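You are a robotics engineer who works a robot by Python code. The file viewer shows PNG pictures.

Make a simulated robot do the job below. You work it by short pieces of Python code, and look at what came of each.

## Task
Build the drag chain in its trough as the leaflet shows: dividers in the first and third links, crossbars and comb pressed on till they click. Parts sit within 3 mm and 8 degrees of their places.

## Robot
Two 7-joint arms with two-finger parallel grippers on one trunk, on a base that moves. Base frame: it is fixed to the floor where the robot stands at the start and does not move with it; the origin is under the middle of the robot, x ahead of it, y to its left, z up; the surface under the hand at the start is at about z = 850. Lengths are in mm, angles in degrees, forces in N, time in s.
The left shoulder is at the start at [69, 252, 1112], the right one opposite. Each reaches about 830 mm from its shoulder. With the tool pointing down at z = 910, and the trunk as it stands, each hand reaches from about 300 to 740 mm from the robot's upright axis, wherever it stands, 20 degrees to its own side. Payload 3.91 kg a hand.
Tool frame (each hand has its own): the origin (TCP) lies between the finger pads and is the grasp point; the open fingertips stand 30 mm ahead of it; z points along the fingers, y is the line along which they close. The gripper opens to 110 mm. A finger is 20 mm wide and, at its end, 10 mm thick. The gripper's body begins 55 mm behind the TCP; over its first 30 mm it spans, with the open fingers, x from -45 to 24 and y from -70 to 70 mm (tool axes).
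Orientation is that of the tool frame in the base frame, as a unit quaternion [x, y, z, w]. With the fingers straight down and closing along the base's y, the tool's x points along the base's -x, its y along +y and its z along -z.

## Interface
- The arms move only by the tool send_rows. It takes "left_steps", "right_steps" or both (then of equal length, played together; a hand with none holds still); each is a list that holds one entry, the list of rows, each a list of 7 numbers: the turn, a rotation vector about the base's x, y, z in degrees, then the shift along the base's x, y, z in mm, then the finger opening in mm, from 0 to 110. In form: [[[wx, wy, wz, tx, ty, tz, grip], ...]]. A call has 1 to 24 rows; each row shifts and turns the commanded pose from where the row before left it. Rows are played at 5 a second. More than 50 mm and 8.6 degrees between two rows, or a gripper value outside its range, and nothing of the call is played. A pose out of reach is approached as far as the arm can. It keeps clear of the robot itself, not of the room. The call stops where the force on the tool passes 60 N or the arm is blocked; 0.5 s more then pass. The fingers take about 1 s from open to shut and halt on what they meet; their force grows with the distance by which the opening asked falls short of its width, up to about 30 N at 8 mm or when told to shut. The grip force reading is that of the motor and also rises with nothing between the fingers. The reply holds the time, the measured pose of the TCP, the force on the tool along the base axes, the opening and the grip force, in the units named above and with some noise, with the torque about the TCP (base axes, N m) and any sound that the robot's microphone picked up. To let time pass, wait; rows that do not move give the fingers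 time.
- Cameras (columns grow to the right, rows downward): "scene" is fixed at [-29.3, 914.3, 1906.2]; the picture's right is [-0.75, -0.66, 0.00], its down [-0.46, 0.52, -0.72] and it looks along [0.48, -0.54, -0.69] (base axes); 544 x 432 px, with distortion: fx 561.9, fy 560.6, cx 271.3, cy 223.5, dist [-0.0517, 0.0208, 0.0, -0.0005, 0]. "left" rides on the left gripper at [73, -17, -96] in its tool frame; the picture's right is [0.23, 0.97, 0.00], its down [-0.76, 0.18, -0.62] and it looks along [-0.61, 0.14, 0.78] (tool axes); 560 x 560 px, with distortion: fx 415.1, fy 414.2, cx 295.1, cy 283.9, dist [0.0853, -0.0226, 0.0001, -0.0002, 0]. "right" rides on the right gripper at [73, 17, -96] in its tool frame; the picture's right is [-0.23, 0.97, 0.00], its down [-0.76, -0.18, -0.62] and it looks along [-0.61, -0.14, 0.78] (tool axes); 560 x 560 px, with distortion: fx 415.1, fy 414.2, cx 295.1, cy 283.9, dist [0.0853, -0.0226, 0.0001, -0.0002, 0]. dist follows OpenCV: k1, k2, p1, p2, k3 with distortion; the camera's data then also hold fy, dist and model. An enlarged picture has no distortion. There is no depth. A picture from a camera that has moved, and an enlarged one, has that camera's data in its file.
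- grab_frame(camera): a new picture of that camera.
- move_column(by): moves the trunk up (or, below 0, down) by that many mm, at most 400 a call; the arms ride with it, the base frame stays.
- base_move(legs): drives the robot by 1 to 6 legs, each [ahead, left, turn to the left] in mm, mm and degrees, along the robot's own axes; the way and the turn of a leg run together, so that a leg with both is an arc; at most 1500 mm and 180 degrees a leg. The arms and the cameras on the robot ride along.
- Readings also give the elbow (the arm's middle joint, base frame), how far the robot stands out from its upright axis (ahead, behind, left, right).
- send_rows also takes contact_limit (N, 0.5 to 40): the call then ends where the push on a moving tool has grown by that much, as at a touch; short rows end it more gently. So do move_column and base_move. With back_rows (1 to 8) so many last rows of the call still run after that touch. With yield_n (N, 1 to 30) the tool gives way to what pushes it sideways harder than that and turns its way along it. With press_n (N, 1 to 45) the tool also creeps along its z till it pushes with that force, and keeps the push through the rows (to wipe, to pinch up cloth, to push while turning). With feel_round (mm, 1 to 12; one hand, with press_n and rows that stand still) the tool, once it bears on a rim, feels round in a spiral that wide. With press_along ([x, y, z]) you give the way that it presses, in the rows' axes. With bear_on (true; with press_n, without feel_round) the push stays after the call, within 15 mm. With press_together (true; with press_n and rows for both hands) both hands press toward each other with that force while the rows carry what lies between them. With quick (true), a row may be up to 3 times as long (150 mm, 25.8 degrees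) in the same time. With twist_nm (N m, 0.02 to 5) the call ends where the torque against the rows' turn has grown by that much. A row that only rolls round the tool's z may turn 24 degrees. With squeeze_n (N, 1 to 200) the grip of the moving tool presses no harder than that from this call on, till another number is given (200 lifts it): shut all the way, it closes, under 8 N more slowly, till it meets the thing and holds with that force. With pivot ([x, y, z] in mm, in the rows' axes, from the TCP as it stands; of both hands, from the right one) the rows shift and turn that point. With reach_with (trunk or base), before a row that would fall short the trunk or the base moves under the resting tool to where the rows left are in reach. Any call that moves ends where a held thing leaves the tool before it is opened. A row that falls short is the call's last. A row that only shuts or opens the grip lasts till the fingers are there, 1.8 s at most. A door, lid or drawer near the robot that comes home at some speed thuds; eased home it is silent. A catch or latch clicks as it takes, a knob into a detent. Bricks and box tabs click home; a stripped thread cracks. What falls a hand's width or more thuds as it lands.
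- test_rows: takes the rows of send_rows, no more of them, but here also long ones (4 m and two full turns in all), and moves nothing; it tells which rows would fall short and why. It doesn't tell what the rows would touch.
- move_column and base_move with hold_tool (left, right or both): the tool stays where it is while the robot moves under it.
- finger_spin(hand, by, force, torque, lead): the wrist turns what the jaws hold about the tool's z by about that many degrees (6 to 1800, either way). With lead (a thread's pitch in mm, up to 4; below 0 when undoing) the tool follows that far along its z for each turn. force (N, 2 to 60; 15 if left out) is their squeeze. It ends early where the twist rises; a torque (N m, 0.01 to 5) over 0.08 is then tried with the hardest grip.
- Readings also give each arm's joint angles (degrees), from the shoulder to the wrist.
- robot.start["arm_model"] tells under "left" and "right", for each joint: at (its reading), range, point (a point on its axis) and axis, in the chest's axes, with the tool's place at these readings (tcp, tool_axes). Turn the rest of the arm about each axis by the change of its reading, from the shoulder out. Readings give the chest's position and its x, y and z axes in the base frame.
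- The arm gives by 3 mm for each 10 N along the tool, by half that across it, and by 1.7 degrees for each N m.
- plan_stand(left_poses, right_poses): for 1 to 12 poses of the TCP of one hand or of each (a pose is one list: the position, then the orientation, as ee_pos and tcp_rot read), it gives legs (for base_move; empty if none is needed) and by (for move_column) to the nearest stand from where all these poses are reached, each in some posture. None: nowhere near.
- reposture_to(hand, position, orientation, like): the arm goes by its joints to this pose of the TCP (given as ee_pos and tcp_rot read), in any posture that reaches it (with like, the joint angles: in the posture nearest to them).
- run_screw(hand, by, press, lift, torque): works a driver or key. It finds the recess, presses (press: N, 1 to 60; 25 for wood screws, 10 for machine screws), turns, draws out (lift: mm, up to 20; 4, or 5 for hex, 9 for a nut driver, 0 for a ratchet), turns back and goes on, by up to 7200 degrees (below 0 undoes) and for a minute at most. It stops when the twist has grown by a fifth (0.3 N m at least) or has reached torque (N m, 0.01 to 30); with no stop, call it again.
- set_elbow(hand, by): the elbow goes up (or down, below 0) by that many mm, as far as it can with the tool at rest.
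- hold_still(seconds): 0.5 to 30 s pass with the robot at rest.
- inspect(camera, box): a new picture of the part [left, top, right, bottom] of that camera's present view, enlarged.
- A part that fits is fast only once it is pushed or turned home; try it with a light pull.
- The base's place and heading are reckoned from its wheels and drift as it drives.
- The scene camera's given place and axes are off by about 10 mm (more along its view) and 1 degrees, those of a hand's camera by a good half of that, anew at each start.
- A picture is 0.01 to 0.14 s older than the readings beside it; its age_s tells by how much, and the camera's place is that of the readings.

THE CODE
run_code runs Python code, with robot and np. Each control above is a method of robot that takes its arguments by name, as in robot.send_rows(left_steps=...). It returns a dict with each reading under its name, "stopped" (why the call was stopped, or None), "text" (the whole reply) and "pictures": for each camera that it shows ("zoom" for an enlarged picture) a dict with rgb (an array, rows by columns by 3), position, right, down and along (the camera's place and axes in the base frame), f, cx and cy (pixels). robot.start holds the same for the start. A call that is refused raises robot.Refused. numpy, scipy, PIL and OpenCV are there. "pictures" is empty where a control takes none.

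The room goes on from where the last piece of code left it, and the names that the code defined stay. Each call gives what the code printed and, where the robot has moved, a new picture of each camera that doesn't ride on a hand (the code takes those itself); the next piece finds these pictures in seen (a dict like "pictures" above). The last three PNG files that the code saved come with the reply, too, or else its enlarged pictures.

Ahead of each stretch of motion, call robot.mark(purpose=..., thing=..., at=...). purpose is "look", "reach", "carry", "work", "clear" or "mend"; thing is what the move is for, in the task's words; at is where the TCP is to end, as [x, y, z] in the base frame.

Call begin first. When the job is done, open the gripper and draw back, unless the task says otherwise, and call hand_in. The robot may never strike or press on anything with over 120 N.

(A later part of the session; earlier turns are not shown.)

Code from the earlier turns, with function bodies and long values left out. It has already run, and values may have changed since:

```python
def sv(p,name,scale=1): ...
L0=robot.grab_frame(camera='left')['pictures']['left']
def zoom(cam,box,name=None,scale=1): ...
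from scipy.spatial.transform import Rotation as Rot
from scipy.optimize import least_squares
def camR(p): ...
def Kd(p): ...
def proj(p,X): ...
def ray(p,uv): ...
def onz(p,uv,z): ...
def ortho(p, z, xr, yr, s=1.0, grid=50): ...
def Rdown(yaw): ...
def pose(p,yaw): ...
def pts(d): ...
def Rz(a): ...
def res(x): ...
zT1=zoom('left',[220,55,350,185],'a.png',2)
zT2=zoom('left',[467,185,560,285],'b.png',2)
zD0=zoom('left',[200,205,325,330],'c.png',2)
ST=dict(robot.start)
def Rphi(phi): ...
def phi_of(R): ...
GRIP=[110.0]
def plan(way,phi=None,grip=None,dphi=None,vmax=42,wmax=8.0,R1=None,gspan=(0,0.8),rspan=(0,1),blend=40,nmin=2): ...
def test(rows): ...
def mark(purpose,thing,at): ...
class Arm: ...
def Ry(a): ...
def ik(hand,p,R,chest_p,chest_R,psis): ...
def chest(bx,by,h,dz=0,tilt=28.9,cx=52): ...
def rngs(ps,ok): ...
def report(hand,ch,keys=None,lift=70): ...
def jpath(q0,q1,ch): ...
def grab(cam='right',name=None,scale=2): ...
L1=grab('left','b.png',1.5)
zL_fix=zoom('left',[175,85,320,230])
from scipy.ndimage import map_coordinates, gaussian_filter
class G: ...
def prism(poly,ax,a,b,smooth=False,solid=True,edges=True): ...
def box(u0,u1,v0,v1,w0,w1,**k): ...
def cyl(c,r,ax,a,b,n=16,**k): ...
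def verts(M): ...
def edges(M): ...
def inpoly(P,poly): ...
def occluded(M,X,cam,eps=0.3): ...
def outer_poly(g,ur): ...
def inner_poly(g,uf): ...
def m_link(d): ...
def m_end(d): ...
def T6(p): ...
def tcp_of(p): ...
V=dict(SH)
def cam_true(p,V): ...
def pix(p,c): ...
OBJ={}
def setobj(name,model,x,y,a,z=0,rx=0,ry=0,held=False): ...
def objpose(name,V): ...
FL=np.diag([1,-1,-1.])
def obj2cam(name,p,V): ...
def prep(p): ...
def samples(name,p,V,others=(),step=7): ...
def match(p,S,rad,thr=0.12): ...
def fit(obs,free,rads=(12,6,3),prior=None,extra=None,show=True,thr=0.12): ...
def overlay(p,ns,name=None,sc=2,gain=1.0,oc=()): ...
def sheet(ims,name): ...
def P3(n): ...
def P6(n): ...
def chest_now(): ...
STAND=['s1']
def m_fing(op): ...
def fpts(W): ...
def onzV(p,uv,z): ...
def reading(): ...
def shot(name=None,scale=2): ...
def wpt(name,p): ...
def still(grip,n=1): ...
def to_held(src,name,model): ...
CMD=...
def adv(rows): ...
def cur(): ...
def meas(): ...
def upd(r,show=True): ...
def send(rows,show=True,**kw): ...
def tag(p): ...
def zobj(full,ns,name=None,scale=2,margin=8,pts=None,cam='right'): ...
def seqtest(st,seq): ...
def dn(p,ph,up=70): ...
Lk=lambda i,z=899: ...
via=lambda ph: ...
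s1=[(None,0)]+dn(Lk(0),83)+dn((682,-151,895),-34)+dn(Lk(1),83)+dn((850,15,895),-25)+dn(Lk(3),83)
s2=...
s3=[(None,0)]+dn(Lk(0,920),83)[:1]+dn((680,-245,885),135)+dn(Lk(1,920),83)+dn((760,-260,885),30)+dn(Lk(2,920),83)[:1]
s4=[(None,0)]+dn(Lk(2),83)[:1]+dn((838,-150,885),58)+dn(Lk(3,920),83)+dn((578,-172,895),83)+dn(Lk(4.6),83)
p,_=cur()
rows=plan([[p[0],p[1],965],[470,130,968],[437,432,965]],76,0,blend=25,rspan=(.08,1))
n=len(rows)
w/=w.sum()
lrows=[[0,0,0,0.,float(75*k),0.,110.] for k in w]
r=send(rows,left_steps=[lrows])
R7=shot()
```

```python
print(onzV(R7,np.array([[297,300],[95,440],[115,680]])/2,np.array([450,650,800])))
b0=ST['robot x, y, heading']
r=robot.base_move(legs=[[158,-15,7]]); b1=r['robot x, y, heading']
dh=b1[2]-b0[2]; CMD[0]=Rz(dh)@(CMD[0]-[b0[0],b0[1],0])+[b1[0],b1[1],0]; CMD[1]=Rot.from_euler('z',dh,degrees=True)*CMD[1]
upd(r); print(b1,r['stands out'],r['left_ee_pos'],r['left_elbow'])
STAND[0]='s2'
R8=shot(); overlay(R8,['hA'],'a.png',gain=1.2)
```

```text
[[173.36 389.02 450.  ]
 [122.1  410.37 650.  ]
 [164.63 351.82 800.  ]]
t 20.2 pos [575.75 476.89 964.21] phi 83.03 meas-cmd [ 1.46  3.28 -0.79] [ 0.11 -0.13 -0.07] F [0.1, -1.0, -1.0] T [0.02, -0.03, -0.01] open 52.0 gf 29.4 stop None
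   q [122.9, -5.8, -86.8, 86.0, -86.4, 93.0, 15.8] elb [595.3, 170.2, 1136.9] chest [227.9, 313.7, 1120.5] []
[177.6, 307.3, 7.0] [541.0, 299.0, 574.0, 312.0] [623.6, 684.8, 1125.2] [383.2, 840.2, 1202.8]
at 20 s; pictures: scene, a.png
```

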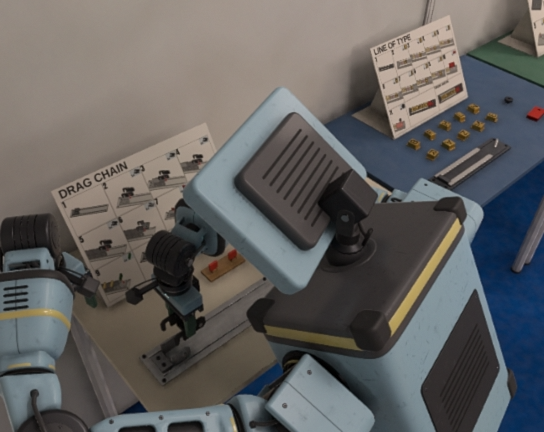

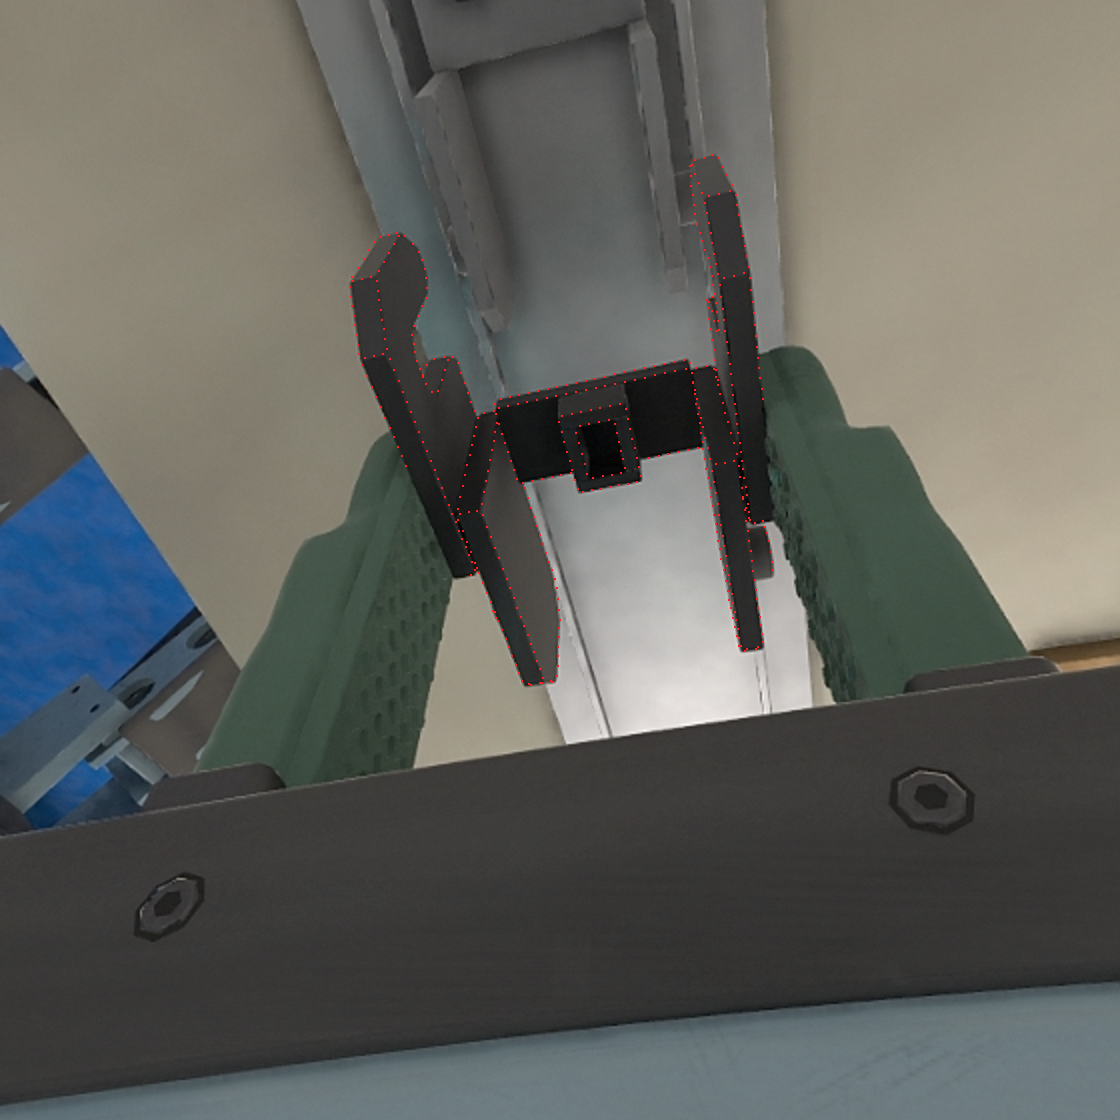

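```python
CMD[0]=ST['meas'][0].copy(); R8=shot()
V.update(t_w=46.5,t_h=4,t_u0=-268,t_u1=100,t_ri=28.5,t_ro=31,t_rh=5,t_r0=-257,t_r1=88,t_cu=60,t_b0=56,t_b1=85,t_bh=10,t_bw=22,t_s0=-259,t_s1=91,t_sv=39.3,t_sr=5,t_sh=2.5,t_bs=71,t_bv=11)
TS=[k for k in V if k.startswith('t_')]
def m_tr(d):
    g=G(d); M=[]
    for s_ in (1,-1):
        M+=[prism([(u+50,w) for u,w in inner_poly(g,g.t_cu-50)],1,s_*g.wi,s_*g.wo),cyl((50-g.us,g.ph),g.pr,1,s_*g.wo,s_*g.pw),box(g.t_r0,g.t_r1,s_*g.t_ri,s_*g.t_ro,0,g.t_rh)]
        M+=[cyl((u,s_*g.t_sv),g.t_sr,2,0,g.t_sh) for u in (g.t_s0,g.t_s1)]+[cyl((g.t_bs,s_*g.t_bv),g.t_sr,2,g.t_bh,g.t_bh+g.t_sh)]
    return M+[box(g.t_u0,g.t_u1,-g.t_w,g.t_w,-g.t_h,0),box(g.t_b0,g.t_b1,-g.t_bw,g.t_bw,0,g.t_bh)]
setobj('T',m_tr,577.5,473,83,z=4)
zT8=tag(zoom('right',[165,0,395,230]))
setobj('TL',m_tr,576.5,473,82.8,z=4)
for z_ in (zL_fix,zT1,zT2,L0,L1,zD0): z_['mount']='ml'
sheet([overlay(zT8,['T'],sc=1.5,oc=['hA']),overlay(zL_fix,['TL'],sc=1.5,gain=1.4)],'a.png'); sv(zT8,'b.png',2)
```

```text
at 20 s; pictures: a.png, b.png
```

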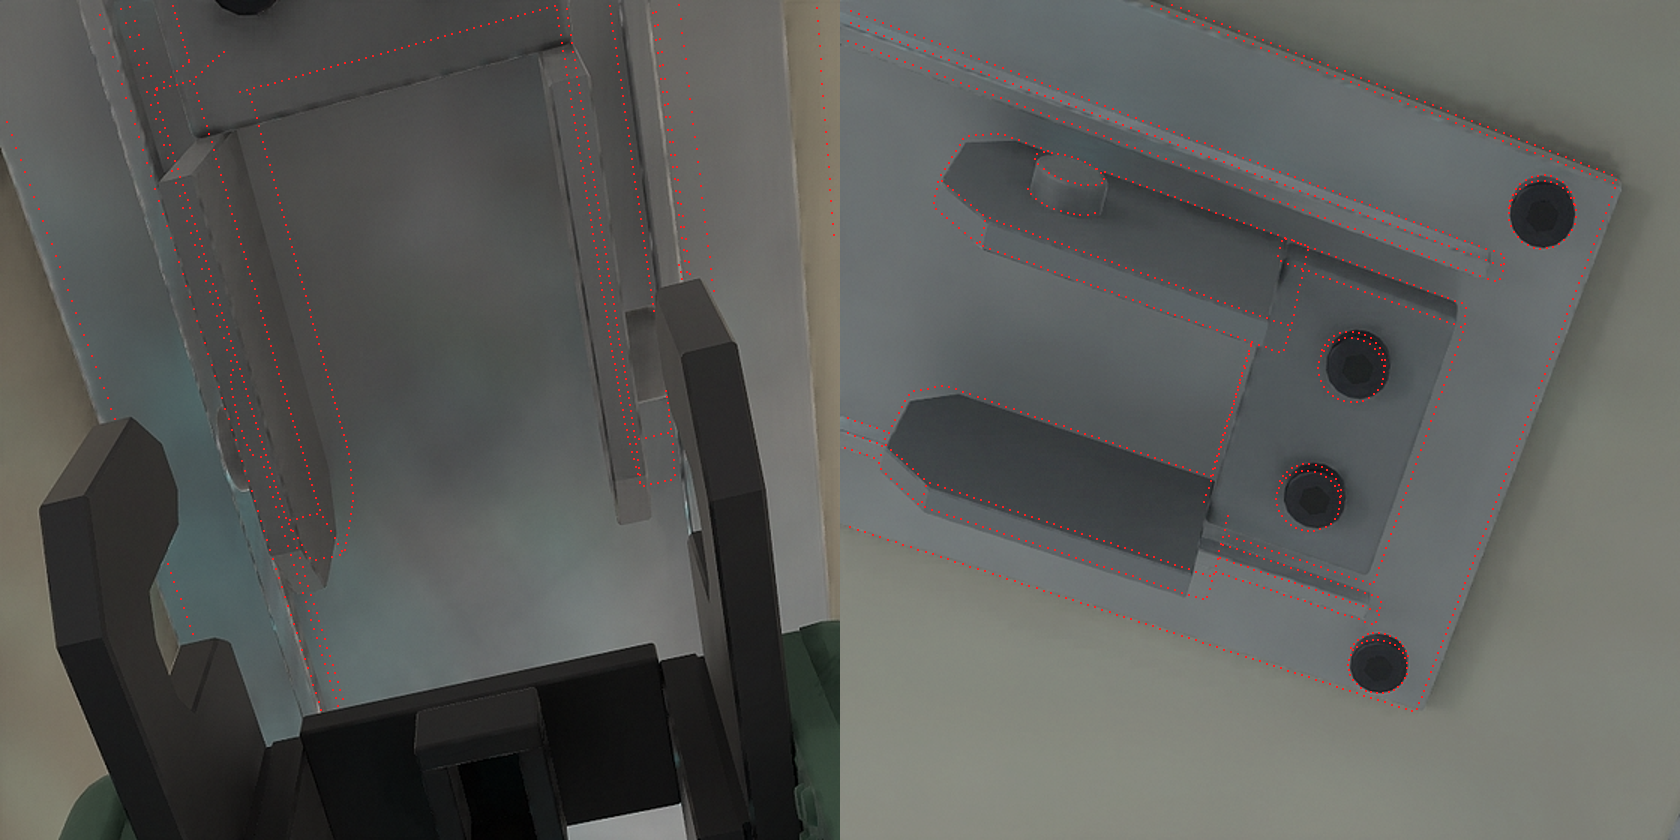

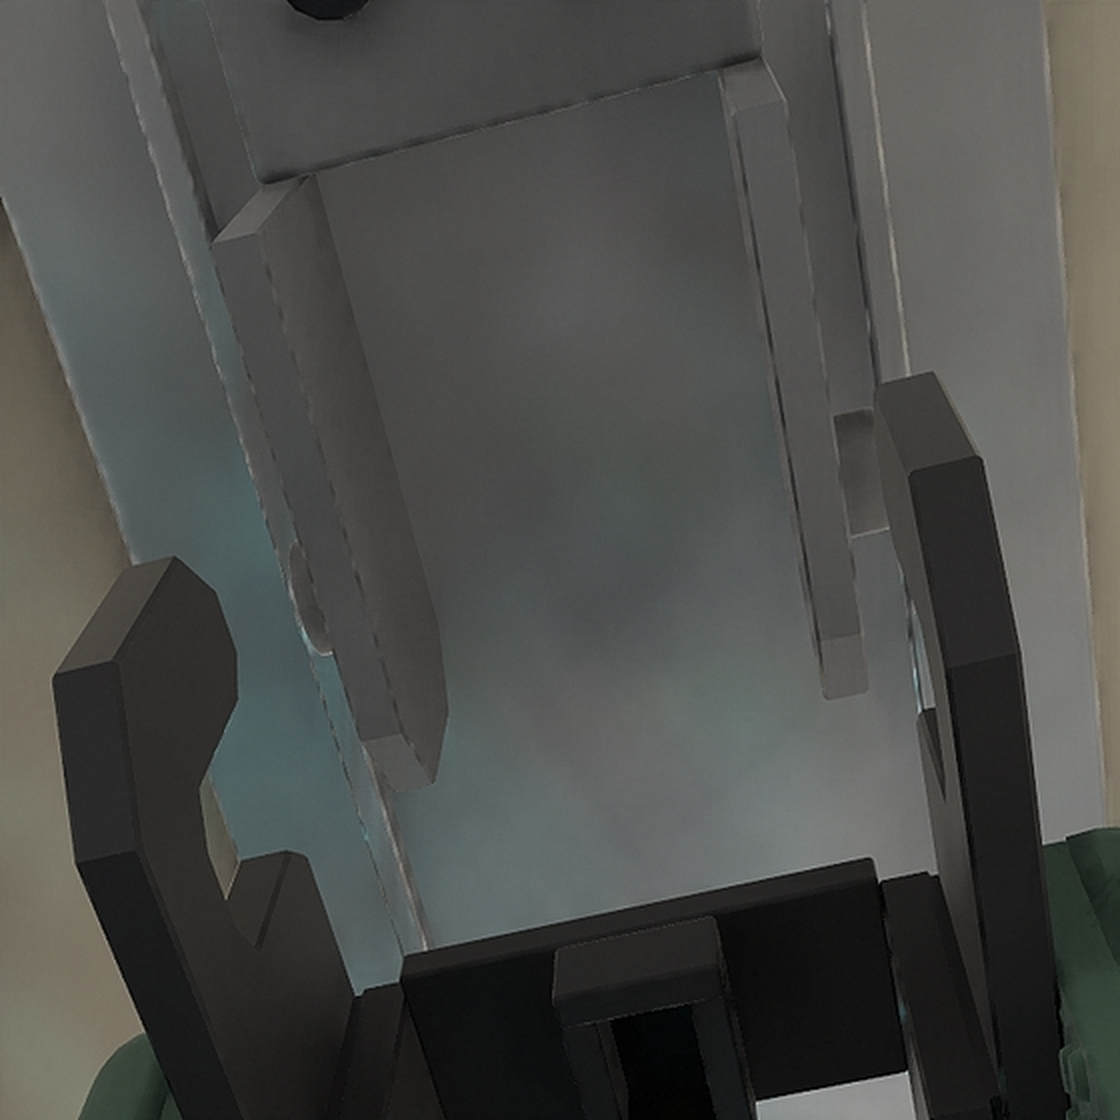

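```python
V.update(t_cu=56,t_b1=83,t_r1=86,t_s1=90,t_u1=99.5,t_w=46,t_bs=70); V['TL.y']+=1; V['TL.x']+=0.5
fit([(zL_fix,['TL'])],P6('TL'),rads=(8,4),prior={'TL.p':(0,.05),'TL.q':(0,.05)},thr=0.06)
sh=['t_w','t_u1','t_ri','t_ro','t_rh','t_r1','t_cu','t_b0','t_b1','t_bh','t_bw','t_s1','t_sv','t_sr','t_sh','t_bs','t_bv']
setobj('TL0',m_tr,*[V['TL.'+k] for k in 'xyazpq'])
def ptfit(p,nm,pp,free,sc=2):
    X=np.array([a for a,b in pp],float); U=(np.array([b for a,b in pp])+.5)/sc-.5
    def f(x):
        W={**V,**dict(zip(free,x))}; R,t=obj2cam(nm,p,W); return (pix(p,X@R.T+t)-U).ravel()
    s_=least_squares(f,[V[k] for k in free]); V.update(zip(free,s_.x)); print('ptfit',s_.x,s_.fun.round(1))
h_=V['H']; 
ptfit(zT2,'TL0',[((9,22,h_-7.7),(838,343)),((9,18,h_-7.7),(809,381)),((9,-18,h_-7.7),(524,727)),((17,-18,h_),(638,803)),((56,-18,h_),(1000,930))],P3('TL0'))
fit([(zT2,['TL0'])],P3('TL0')+['TL0.z'],rads=(6,4),thr=0.06)
ptfit(zT8,'T',[((9,-22,h_-7.7),(867,692)),((9,-18,h_-7.7),(825,700)),((17,-22,h_),(861,633)),((17,22,h_),(362,741)),((17,18,h_),(402,734)),((56,22,h_),(213,242)),((56,18,h_),(259,232)),((56,-22,h_),(787,101))],P3('T')+['T.z'])
fit([(zL_fix,['TL']),(zT2,['TL0']),(zT8,['T'],['hA'])],P6('TL')+P6('TL0')+P6('T')+sh,rads=(6,4,3),prior={**{k:(V[k],.5) for k in sh},**{n+k:(0,.05) for n in ('TL','TL0','T') for k in ('.p','.q')}},thr=0.06)
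sheet([overlay(zT8,['T'],sc=1.5,oc=['hA']),overlay(zL_fix,['TL'],sc=1.5,gain=1.4)],'a.png'); overlay(R8,['T','hA'],'b.png')
```

```text
n [945] rms 0.54 TL.x=576.16(0.05) TL.y=473.85(0.02) TL.z=6.46(0.10) TL.a=83.10(0.02) TL.p=0.08(0.02) TL.q=-0.03(0.03)
ptfit [570.33 474.61  82.78] [ 1.2 -0.7 -1.1  0.5 -0.7 -0.9 -1.1  0.   1.7  1.3]
n [667] rms 0.54 TL0.x=572.04(0.06) TL0.y=477.35(0.12) TL0.a=83.09(0.02) TL0.z=2.97(0.14)
ptfit [573.5  469.47  82.13   3.07] [ 0.4  0.1 -0.7  0.7  1.1 -0.1 -1.1 -0.6  1.1 -1.8 -1.7  1.3  0.7 -0.   0.3  0.2]
n [1000, 702, 569] rms 0.32 TL.x=575.57(0.03) TL.y=473.88(0.02) TL.z=7.56(0.07) TL.a=83.00(0.01) TL.p=0.05(0.01) TL.q=0.03(0.01) TL0.x=570.95(0.03) TL0.y=475.46(0.06) TL0.z=5.17(0.08) TL0.a=83.12(0.01) TL0.p=0.08(0.01) TL0.q=0.01(0.01) T.x=573.66(0.01) T.y=469.66(0.02) T.z=3.37(0.04) T.a=82.39(0.01) T.p=-0.03(0.01) T.q=-0.00(0.02) t_w=45.84(0.01) t_u1=99.67(0.03) t_ri=27.93(0.01) t_ro=30.65(0.01) t_rh=4.46(0.02) t_r1=85.98(0.16) t_cu=55.89(0.02) t_b0=56.13(0.02) t_b1=82.72(0.03) t_bh=8.13(0.03) t_bw=21.77(0.02) t_s1=89.81(0.03) t_sv=38.97(0.02) t_sr=4.83(0.01) t_sh=2.07(0.03) t_bs=70.88(0.02) t_bv=11.01(0.02)
at 20 s; pictures: a.png, b.png
```

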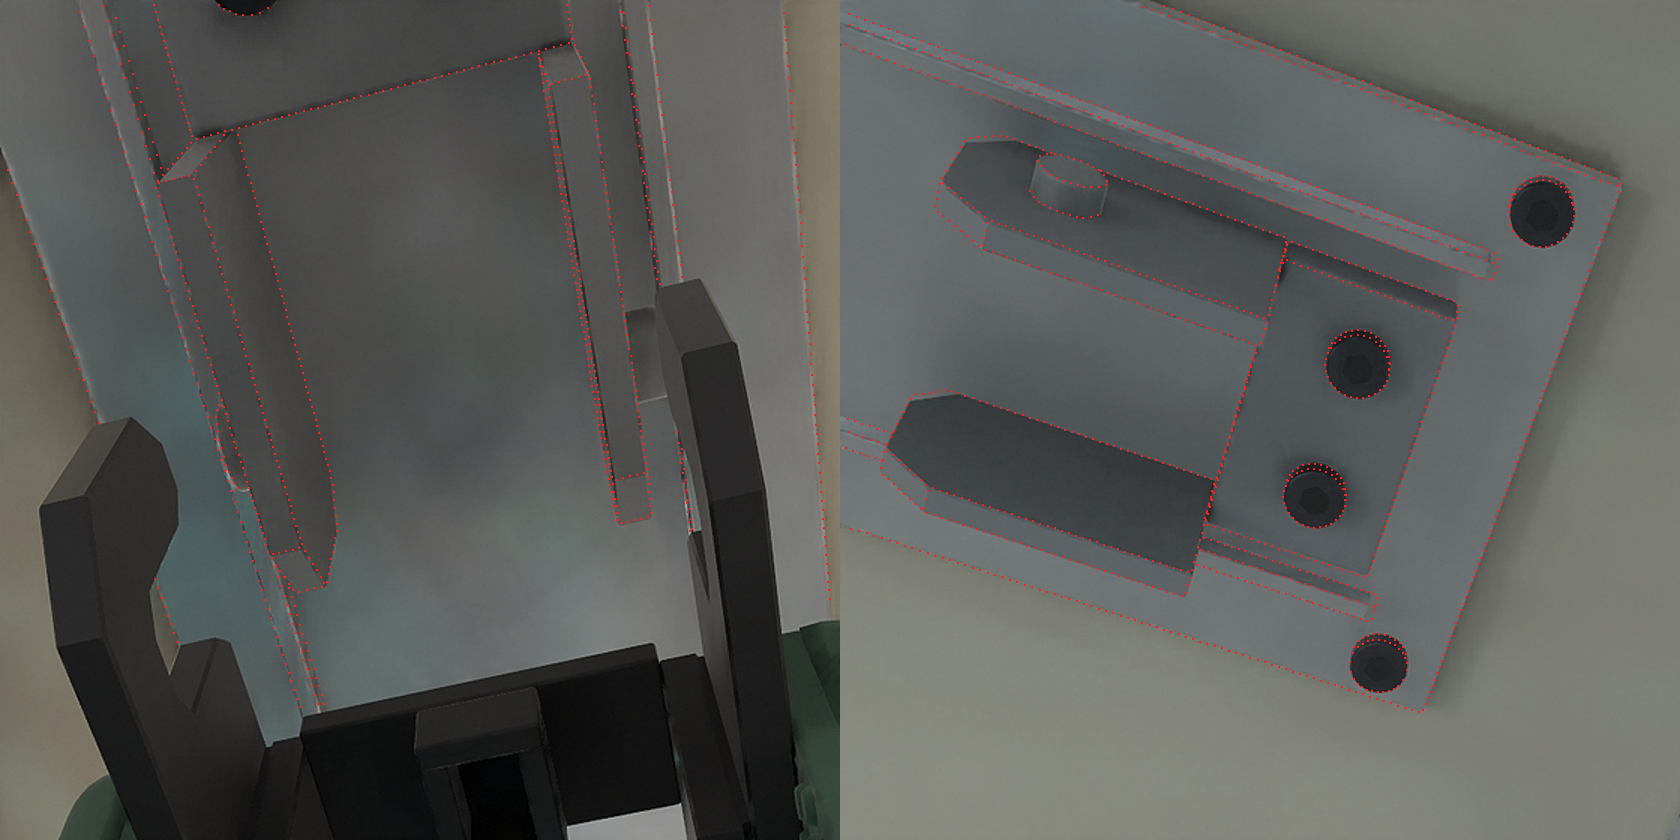

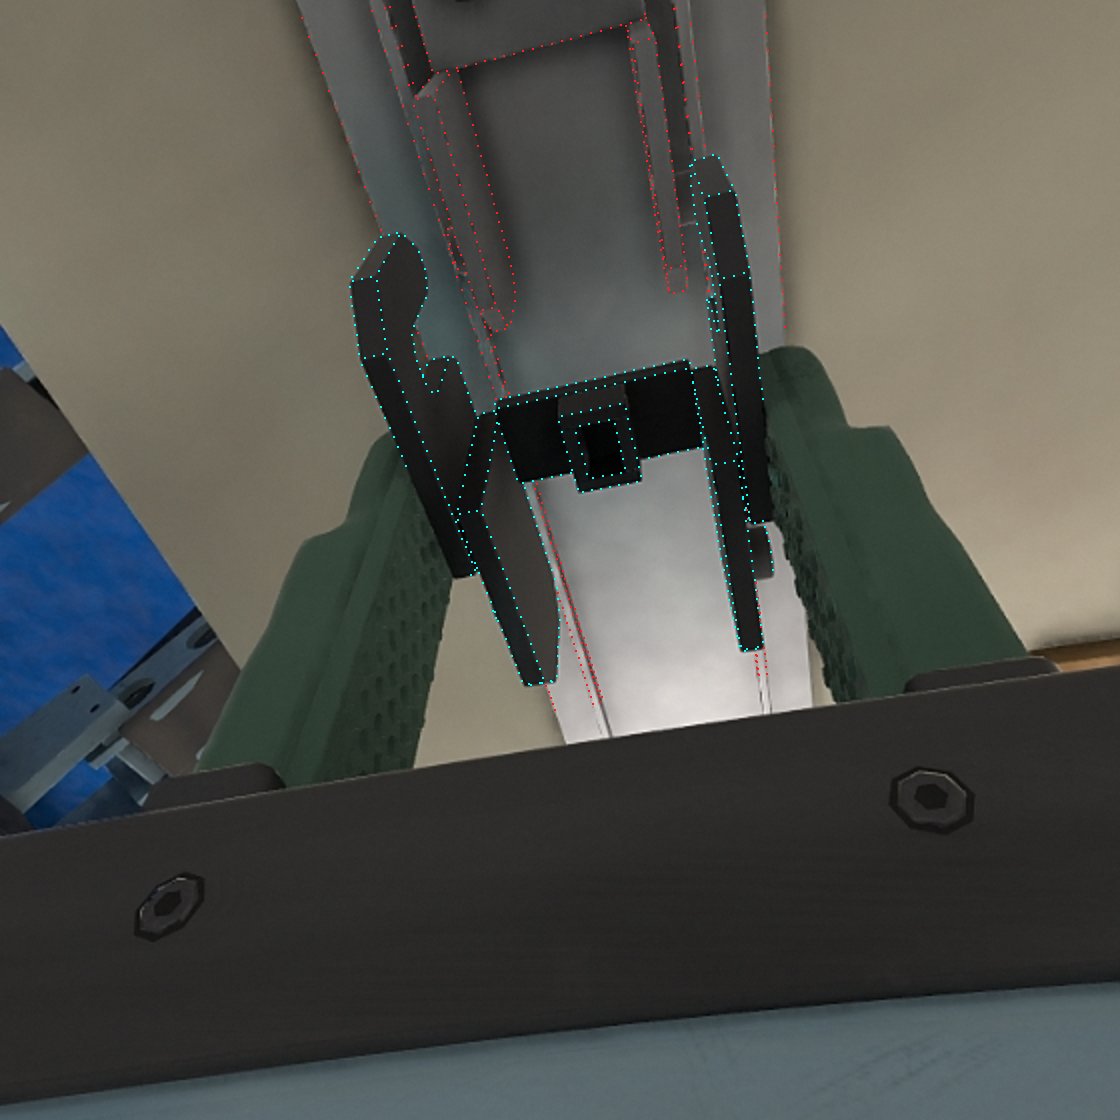

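```python
def wpose(name):
    R,t=T6(objpose(name,V))
    if OBJ[name]['held']:
        p,Rh=cur(); Rh=Rh.as_matrix()@FL; return Rh@R,p+Rh@t
    return R,t+[0,0,V['zt']]
def rel(a,b,pt=(0,0,0)):
    Ra,ta=wpose(a); Rb,tb=wpose(b); Q=Rb.T@Ra; ya=np.degrees(np.arctan2(Q[1,0],Q[0,0]))
    return np.r_[Rb.T@(ta+Ra@np.array(pt,float)-tb),ya,np.degrees(Rot.from_matrix(Rz(-ya)@Q).as_rotvec())[:2]]
def hand_for(held,ref,off,da=0):
    Rb,tb=wpose(ref); Rw=Rb@Rz(da); tw=tb+Rb@np.array(off,float); Ro,to=T6(objpose(held,V))
    Rh=Rw@Ro.T; return tw-Rh@to,Rot.from_matrix(Rh@FL)
def flat(n,s_=.05): return {n+'.p':(0,s_),n+'.q':(0,s_)}
fit([(zT8,['T'],['hA']),(R8,['T'],['hA'])],P6('T'),rads=(4,3),prior=flat('T'),thr=0.06)
zA8=zobj(R8,['hA']); fit([(zA8,['hA'])],P6('hA'),rads=(4,3))
p,R=hand_for('hA','T',[0,0,38]); print(p,phi_of(R),np.degrees(R.as_matrix()[:2,2]))
send(plan([p],R1=R,vmax=14))
R9=shot(); z9=tag(zoom('right',[165,0,405,240])); z9b=zobj(R9,['hA'])
fit([(z9,['T','hA']),(z9b,['T','hA']),(R9,['T'],['hA'])],P6('T')+P6('hA'),rads=(6,4,3),prior=flat('T'),thr=0.06)
print('rel',rel('hA','T'),rel('hA','T',(25,0,0)))
overlay(z9,['T','hA'],'a.png',gain=1.2)
```

```text
n [568, 311] rms 0.37 T.x=573.62(0.01) T.y=469.67(0.01) T.z=3.40(0.04) T.a=82.35(0.01) T.p=-0.02(0.01) T.q=0.01(0.02)
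n [729] rms 0.43 hA.x=-4.22(0.01) hA.y=0.16(0.01) hA.z=-46.21(0.02) hA.a=-0.15(0.01) hA.p=-0.05(0.02) hA.q=0.42(0.03)
[574.29 473.51 937.3 ] 82.49639210436247 [0.03 0.42]
t 21.3 pos [573.74 472.72 937.64] phi 82.53 meas-cmd [-0.55 -0.79  0.33] [ 0.19 -0.03  0.04] F [0.2, 0.0, -0.3] T [0.0, -0.03, 0.0] open 52.0 gf 29.9 stop None
   q [120.3, -4.8, -88.9, 88.1, -88.8, 90.3, 17.2] elb [596.0, 161.3, 1122.6] chest [227.6, 313.6, 1120.6] []
n [544, 567, 372, 735, 296] rms 0.40 T.x=574.11(0.01) T.y=469.54(0.01) T.z=3.51(0.03) T.a=82.19(0.01) T.p=-0.02(0.01) T.q=0.01(0.02) hA.x=-4.23(0.01) hA.y=0.15(0.01) hA.z=-46.25(0.02) hA.a=-0.15(0.01) hA.p=-0.07(0.01) hA.q=0.39(0.02)
rel [ 0.05  0.49 37.85  0.16 -0.03 -0.04] [25.05  0.56 37.87  0.16 -0.03 -0.04]
at 21 s; pictures: scene, a.png
```

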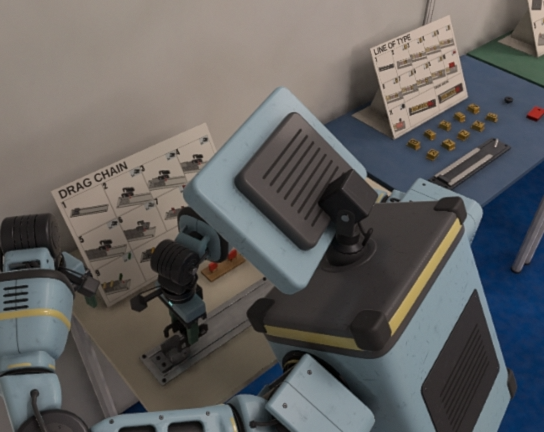

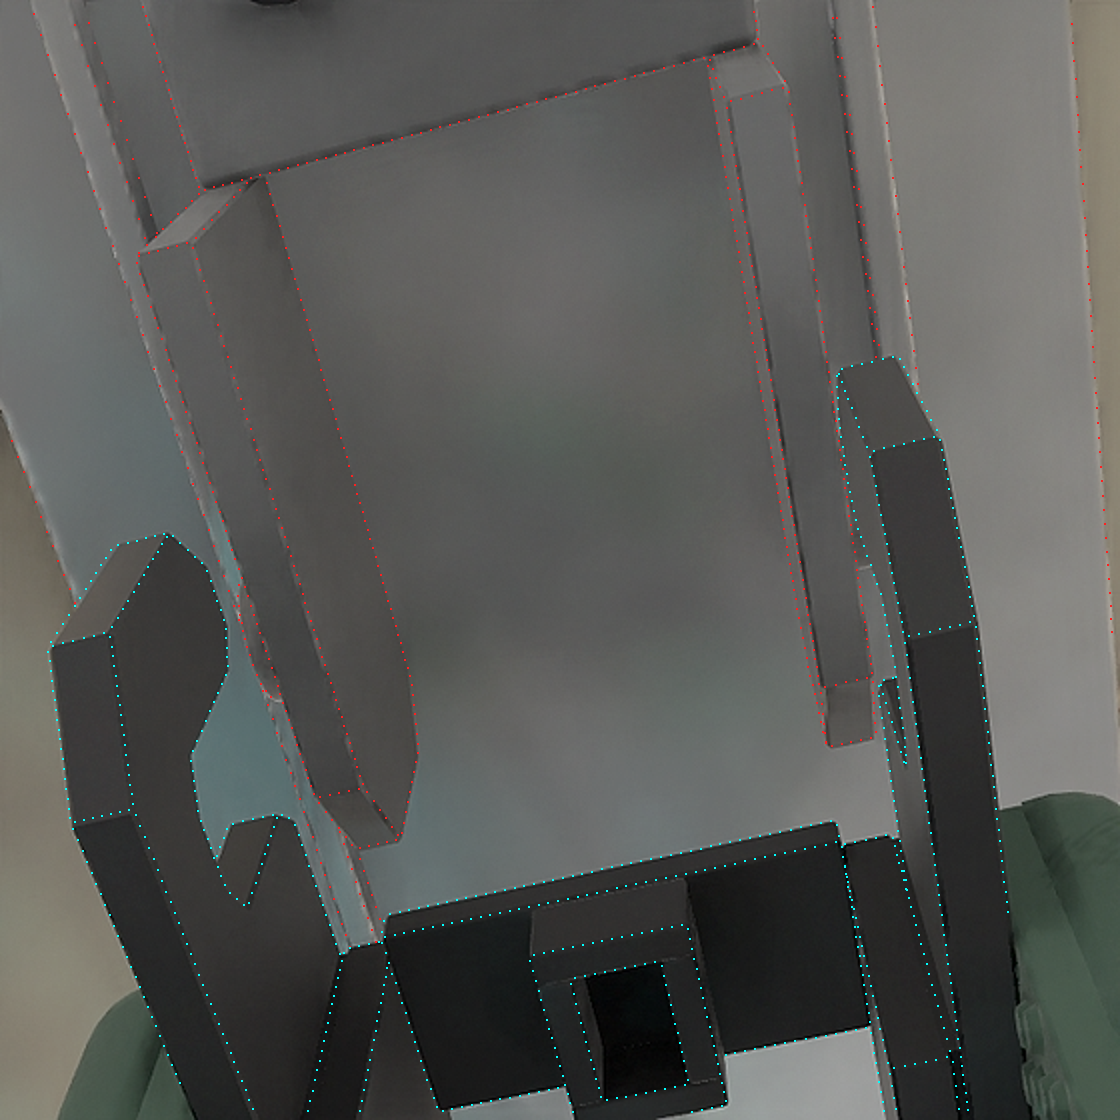

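```python
def row_to(p,R,p0,R0,grip): return [float(v) for v in np.r_[np.degrees((R*R0.inv()).as_rotvec()),p-p0,grip]]
def insert_rows(held,ref,uv,ws,da=0):
    p0,R0=cur(); rows=[]
    for w in ws:
        p,R=hand_for(held,ref,[uv[0],uv[1],w],da); rows.append(row_to(p,R,p0,R0,GRIP[0])); p0,R0=p,R
    return rows
rows=insert_rows('hA','T',(0,0),[36.5,34.5,30,20,10,3,0.5,-0.7])
r=send(rows,contact_limit=6)
def relook(held,objs=('T',),name='a.png',boxx=[165,0,405,240]):
    F=shot(); z1=tag(zoom('right',boxx)); z2=zobj(F,[held]); objs=list(objs)
    fr=P6('T')+P6(held)+sum([P3(o) for o in objs if o!='T'],[])
    return F,z1,z2
R10=shot(); z10=tag(zoom('right',[165,0,405,240])); z10b=zobj(R10,['hA'])
fit([(z10,['T','hA']),(z10b,['T','hA']),(R10,['T'],['hA'])],P6('T')+P6('hA'),rads=(6,4,3),prior=flat('T'),thr=0.06)
print('rel',rel('hA','T'))
overlay(z10,['T','hA'],'a.png',gain=1.2)
zoom('scene',[140,300,230,372],'b.png',2)
```

```text
t 23.7 pos [573.92 473.27 899.74] phi 82.53 meas-cmd [-0.9  -0.14  0.99] [ 0.23 -0.05  0.2 ] F [0.3, 1.0, 1.2] T [-0.05, 0.04, 0.01] open 52.0 gf 29.6 stop None
   q [117.1, -4.8, -92.0, 87.9, -91.9, 87.5, 17.0] elb [596.7, 164.1, 1096.2] chest [227.5, 313.5, 1120.6] []
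n [563, 404, 401, 587, 328] rms 0.42 T.x=574.25(0.01) T.y=470.06(0.01) T.z=2.40(0.02) T.a=82.09(0.01) T.p=0.04(0.01) T.q=0.02(0.02) hA.x=-4.29(0.01) hA.y=0.13(0.01) hA.z=-46.33(0.02) hA.a=-0.21(0.01) hA.p=-0.08(0.02) hA.q=0.16(0.03)
rel [-0.6   0.05  0.33  0.04 -0.06 -0.23]
at 24 s; pictures: scene, a.png, b.png
```

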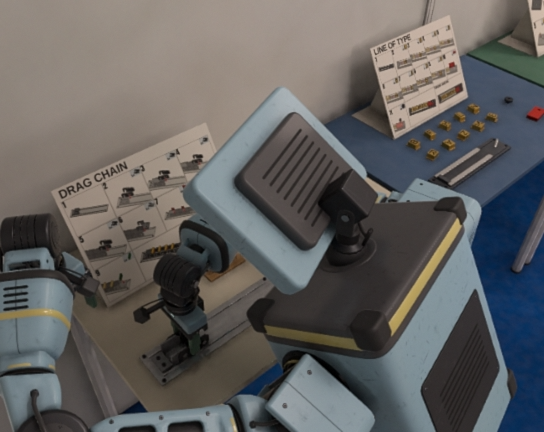

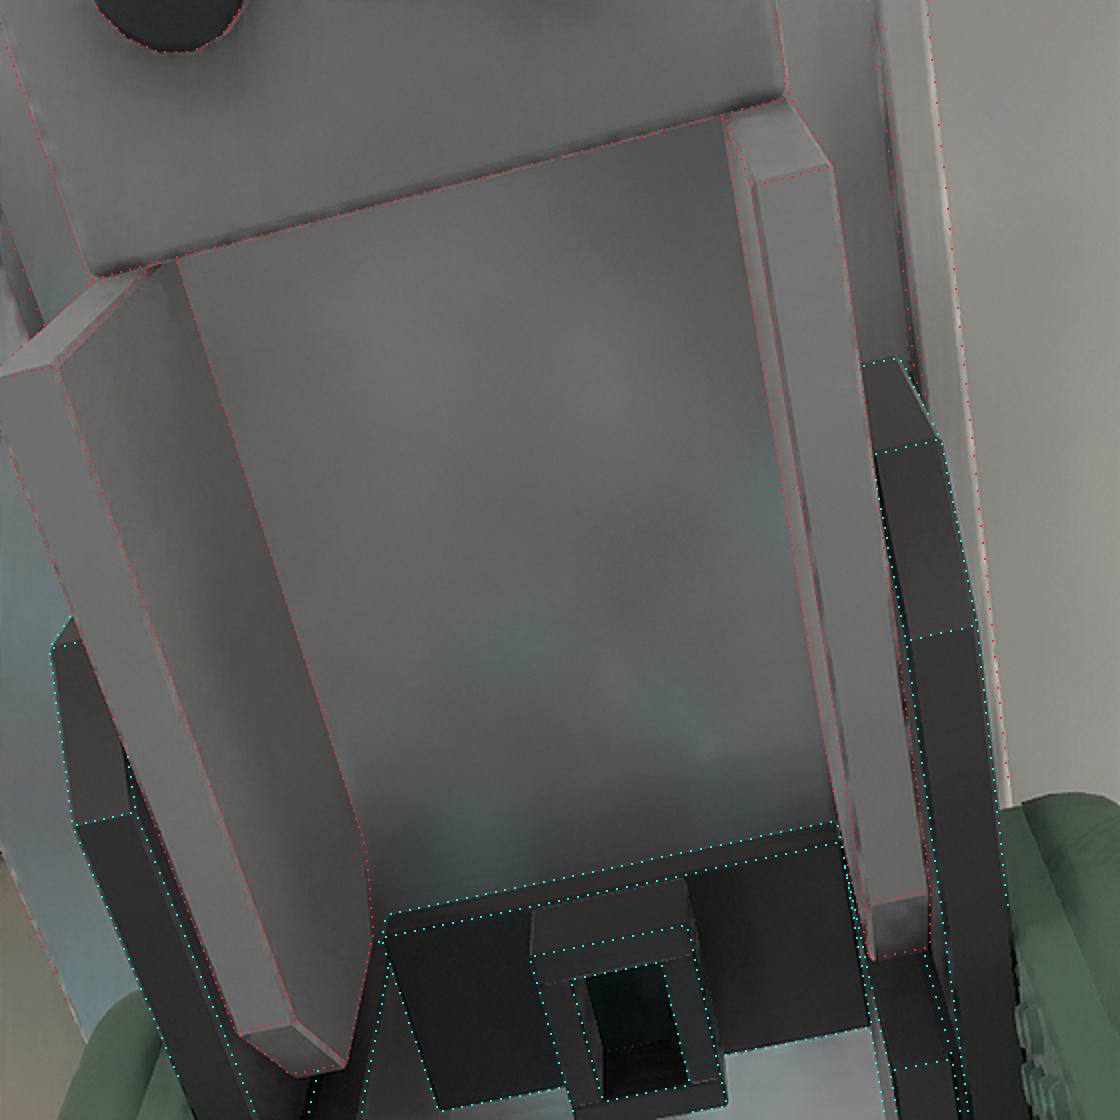

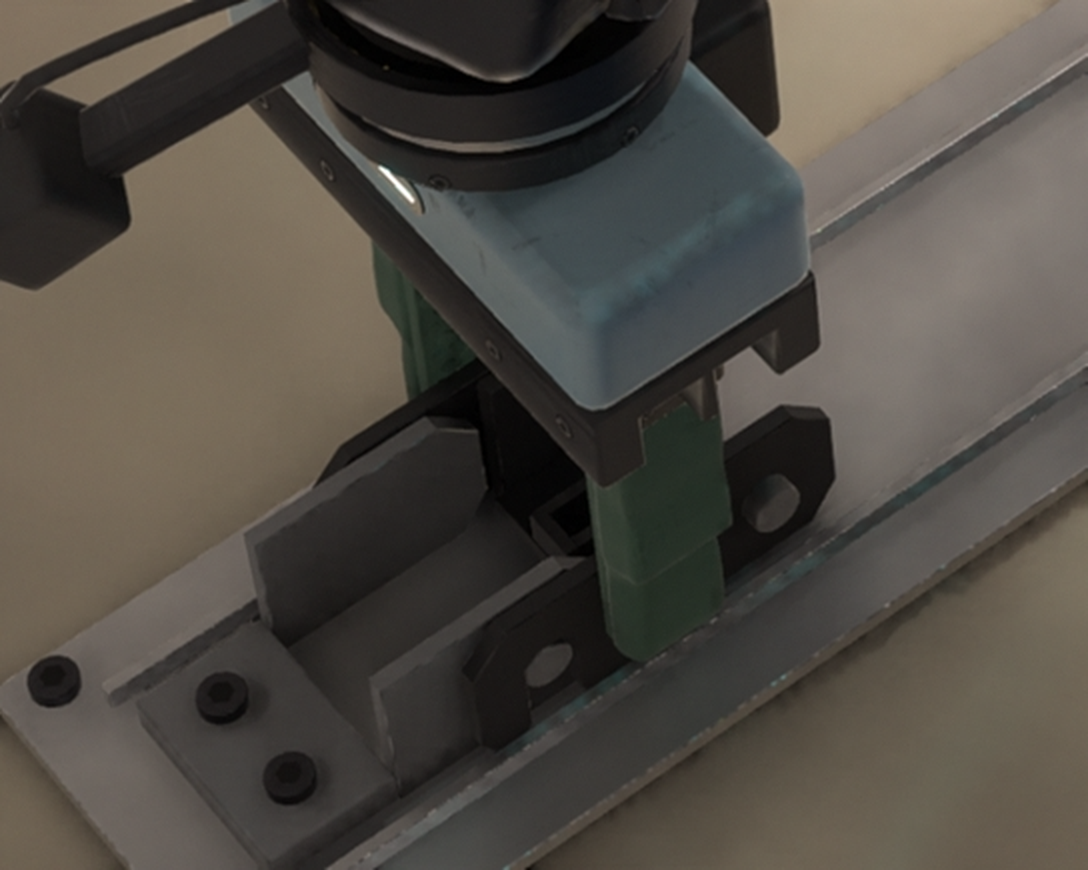

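```python
def to_world(held,name,model):
    R,t=wpose(held); setobj(name,model,t[0],t[1],np.degrees(np.arctan2(R[1,0],R[0,0])),t[2]-V['zt'])
def coarse(p,nm,rng=10,st=0.75,angs=(0,),oc=()):
    lg=prep(p); lg=np.stack([gaussian_filter(lg[...,c],1.2) for c in range(3)],2)
    gx=np.gradient(lg,axis=1); gy=np.gradient(lg,axis=0); best=(-1,); x0,y0,a0=[V[nm+'.'+k] for k in 'xya']; h,w=lg.shape[:2]
    S=samples(nm,p,V,oc,step=4); Vt=verts(OBJ[nm]['model'](V)); X=Vt[S['a']]*(1-S['T'][:,None])+Vt[S['b']]*S['T'][:,None]; W=dict(V)
    for da in angs:
        for dx in np.arange(-rng,rng+.01,st):
            for dy in np.arange(-rng,rng+.01,st):
                W[nm+'.x'],W[nm+'.y'],W[nm+'.a']=x0+dx,y0+dy,a0+da; R,t=obj2cam(nm,p,W); u=np.clip(np.round(pix(p,X@R.T+t)).astype(int),0,[w-1,h-1])
                g=np.linalg.norm(gx[u[:,1],u[:,0]]*S['n'][:,:1]+gy[u[:,1],u[:,0]]*S['n'][:,1:],axis=1); sc=np.minimum(g,1.0).mean()
                if sc>best[0]: best=(sc,dx,dy,da)
    V[nm+'.x'],V[nm+'.y'],V[nm+'.a']=x0+best[1],y0+best[2],a0+best[3]; print('coarse',np.round(best,2))
to_world('hA','K1',m_link)
for n_ in 'BCE': V[n_+'.x']-=5.5; V[n_+'.y']-=2.5
def release(thing,op):
    p,_=cur(); mark('clear',thing,[p[0],p[1],p[2]+45]); send(still(op),show=False)
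release('first link',72)
p,_=cur(); g=wpt('B',[4,0,45]); pre=g+[0,0,42]
rows=plan([[p[0],p[1],960],[pre[0]-10,pre[1]+60,960],pre],V['B.a'],76,blend=25,rspan=(.06,.97)); test(rows)
mark('reach','second link',g)
send(rows)
F=shot(); coarse(F,'B'); zz=zobj(F,['B']); fit([(zz,['B'])],P3('B')+['B.z'],rads=(8,4,3)); overlay(F,['B'],'a.png',gain=1.2)
CAL=[(zz,['B'])]
```

```text
19 rows: every row is in reach
t 28.5 pos [ 676.03 -155.72  938.46] phi -33.74 meas-cmd [-0.53 -2.41  1.79] [-0.09 -0.21  0.13] F [-0.9, -0.7, -0.4] T [-0.01, -0.02, 0.02] open 75.2 gf 0.0 stop None
   q [115.9, 83.6, -84.1, 100.4, -89.9, 92.8, 57.4] elb [380.2, -249.1, 1110.1] chest [227.4, 313.9, 1122.1] []
coarse [0.63 4.25 7.25 0.  ]
n [653] rms 0.43 B.x=677.09(0.01) B.y=-143.43(0.01) B.a=-33.99(0.01) B.z=-2.07(0.03)
at 29 s; pictures: scene, a.png
```

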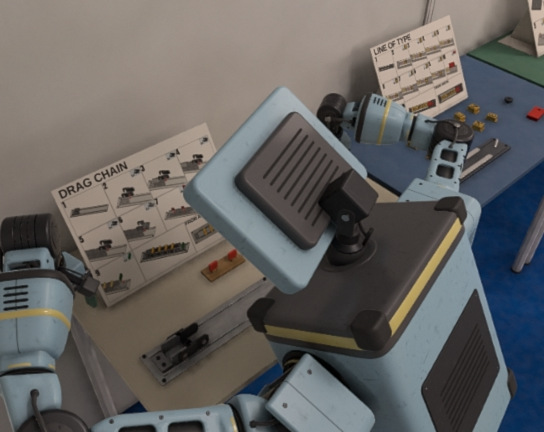

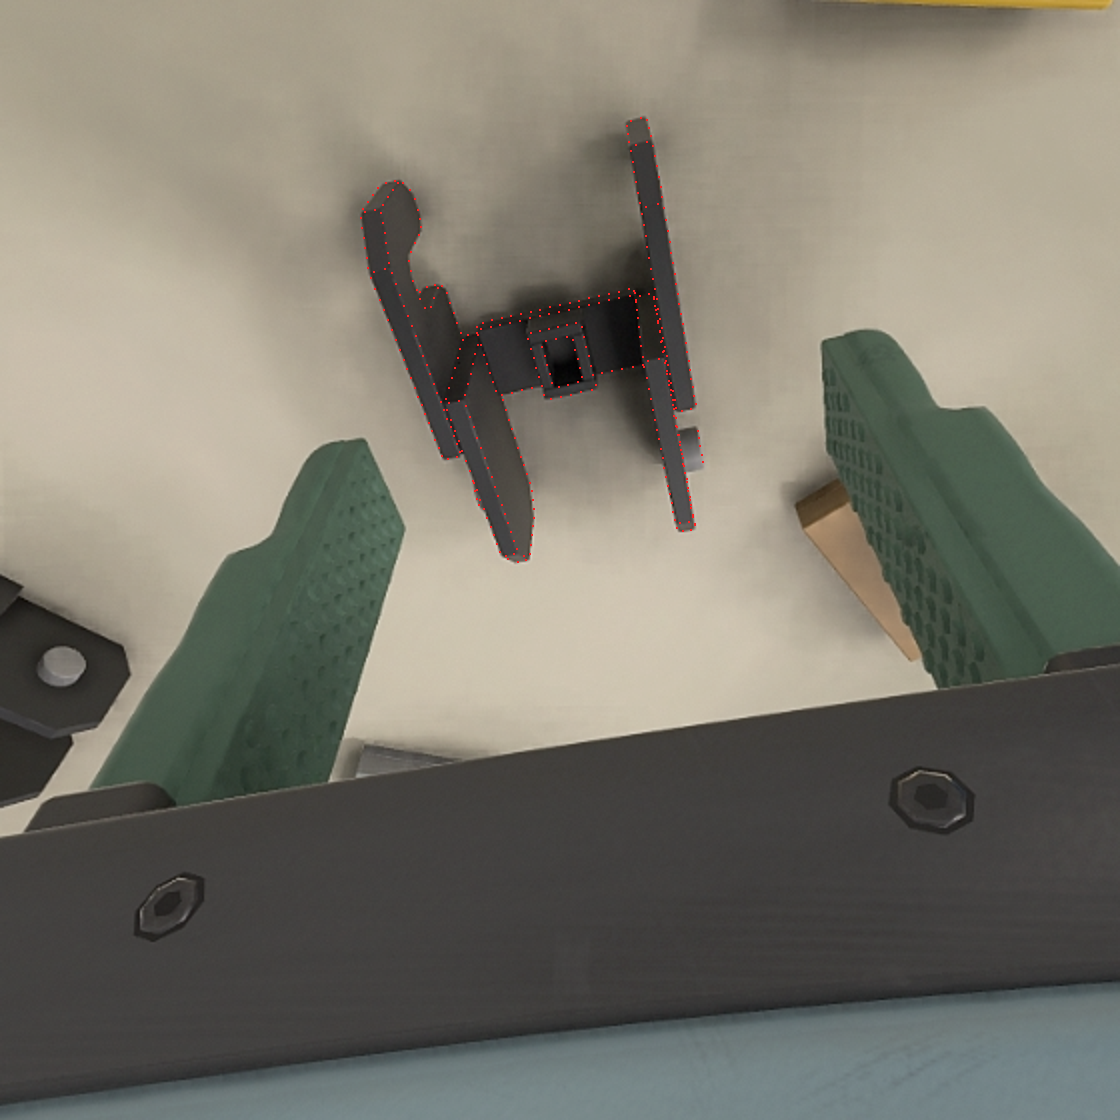

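```python
def grasp(nm,off,op,held,da=0,lim=8,via=24,close=0,**kw):
    g=wpt(nm,off); p,_=cur()
    rows=plan([g+[0,0,min(via,0.6*(p[2]-g[2]))],g],V[nm+'.a']+da,op,vmax=10,blend=6,rspan=(0,.5))
    r=send(rows,contact_limit=lim)
    if r['stopped']: return False
    F=shot(); V0=dict(V); s_=fit([(F,[nm])],P3(nm)+[nm+'.z'],rads=(8,4,3))
    if np.hypot(V[nm+'.x']-V0[nm+'.x'],V[nm+'.y']-V0[nm+'.y'])>3 or np.std(s_.fun)>0.6:
        overlay(F,[nm],'c.png'); print('CHECK'); return False
    r=send(still(close),**kw)
    F=shot(); to_held(nm,held,OBJ[nm]['model']); zz=zobj(F,[held]); fit([(zz,[held])],P6(held),rads=(12,6,3))
    return r['right_grip_force']>4
def carry(held,thing,off,hz=962,vias=(),ref='T',dphi=None,da=0):
    p,_=cur(); pre,R=hand_for(held,ref,off,da); last=np.array(vias[-1]) if len(vias) else p; d=(last-pre)*[1,1,0]; d/=np.linalg.norm(d)
    way=[[p[0],p[1],hz]]+list(vias)+[[pre[0]+d[0]*12,pre[1]+d[1]*12,max(hz,pre[2]+18)],pre]
    rows=plan(way,R1=R,blend=25,rspan=(.07,.93),dphi=dphi); r=test(rows)
    if 'every row' not in r['text']: return None
    mark('carry',thing,pre-[0,0,off[2]-SEAT.get(held[:2],0)]); return send(rows)
SEAT={}
def link_look(held,prev,name='a.png',first=True,others=()):
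    F=shot(); z1=tag(zoom('right',[165,0,405,240])); z2=zobj(F,[held])
    fit([(z2,[held],[prev])],P6(held),rads=(5,3),show=False)
    a0=np.array([V[prev+'.'+k] for k in 'xyz'])
    if first: coarse(F,prev,rng=4.5,st=.5,oc=[held])
    fit([(z1,[prev],[held]+list(others))],P3(prev)+[prev+'.z'],rads=(8,5,3),show=False)
    dl=np.array([V[prev+'.'+k] for k in 'xyz'])-a0
    for o in ['T']+[o for o in others if o!='T']:
        for k,d in zip('xyz',dl): V[o+'.'+k]+=d
    oth=[o for o in others if o!='T']
    fit([(z1,[prev,held,'T']+oth),(z2,[prev,held,'T'],oth),(F,['T'],[held,prev]+oth)],P6(prev)+P6(held)+P6('T')+sum([P3(o)+[o+'.z'] for o in oth],[]),rads=(4,3),prior={**flat('T'),**flat(prev),'T.y':(V['T.y'],.2),**{o+'.'+k:(V[o+'.'+k],.3) for o in oth for k in 'xyza'}},thr=0.08)
    print('held vs prev',rel(held,prev),'at slot',rel(held,prev,(25,0,0))[:3],'\nheld vs T',rel(held,'T'),'prev vs T',rel(prev,'T'))
    overlay(z1,[prev,held,'T']+oth,name,gain=1.3)
    return F,z1,z2
ok=grasp('B',[4,0,45],70,'hB')
if ok:
    r=carry('hB','second link',[-50,0,39])
    if r and not r['stopped']: o=link_look('hB','K1')
```

```text
t 30.9 pos [ 679.88 -147.14  892.33] phi -34.19 meas-cmd [-0.52 -1.47 -0.26] [-0.05 -0.15 -0.2 ] F [1.0, 0.1, 0.1] T [0.0, -0.01, 0.0] open 68.9 gf 0.0 stop None
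   q [110.8, 82.3, -86.2, 100.2, -92.0, 86.0, 59.0] elb [387.0, -246.1, 1107.1] chest [227.4, 314.0, 1122.1] []
n [388] rms 0.36 B.x=676.70(0.02) B.y=-143.87(0.02) B.a=-33.59(0.02) B.z=-0.63(0.04)
t 31.8 pos [ 679.9  -147.04  892.22] phi -34.19 meas-cmd [-0.5  -1.37 -0.37] [-0.06 -0.22 -0.2 ] F [0.0, -0.6, 0.5] T [-0.01, 0.0, -0.04] open 52.1 gf 29.8 stop None
   q [110.8, 82.3, -86.2, 100.2, -92.0, 86.0, 59.0] elb [387.0, -246.1, 1107.1] chest [227.4, 314.0, 1122.1] ['right_mean force: [-0.25, -0.07, 0.07]']
n [711] rms 0.45 hB.x=-4.27(0.02) hB.y=0.13(0.01) hB.z=-43.57(0.02) hB.a=0.32(0.01) hB.p=0.02(0.02) hB.q=0.51(0.04)
20 rows: every row is in reach
t 36.2 pos [567.68 424.08 934.66] phi 81.80 meas-cmd [-0.41 -0.3  -0.03] [ 0.17 -0.25  0.03] F [0.3, 0.3, 0.1] T [-0.01, 0.01, 0.0] open 52.1 gf 29.5 stop None
   q [120.0, 3.5, -88.9, 99.5, -89.2, 90.4, 21.0] elb [605.2, 116.8, 1117.2] chest [228.1, 314.5, 1121.4] []
coarse [ 0.65 -0.5   0.    0.  ]
n [662, 546, 207, 259, 727, 230, 169] rms 0.47 K1.x=573.57(0.01) K1.y=469.38(0.01) K1.z=3.06(0.02) K1.a=82.22(0.01) K1.p=0.05(0.02) K1.q=0.03(0.02) hB.x=-4.21(0.01) hB.y=0.12(0.01) hB.z=-43.59(0.02) hB.a=0.32(0.01) hB.p=-0.01(0.01) hB.q=0.35(0.02) T.x=573.29(0.01) T.y=469.63(0.02) T.z=2.85(0.04) T.a=82.03(0.01) T.p=0.03(0.02) T.q=-0.02(0.02)
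held vs prev [-49.18  -0.47  38.31  -0.13  -0.04  -0.17] at slot [-24.18  -0.53  38.39] 
held vs T [-49.35  -0.95  38.56   0.05  -0.02  -0.13] prev vs T [-0.2  -0.31  0.21  0.18  0.02  0.05]
at 36 s; pictures: scene, a.png
```

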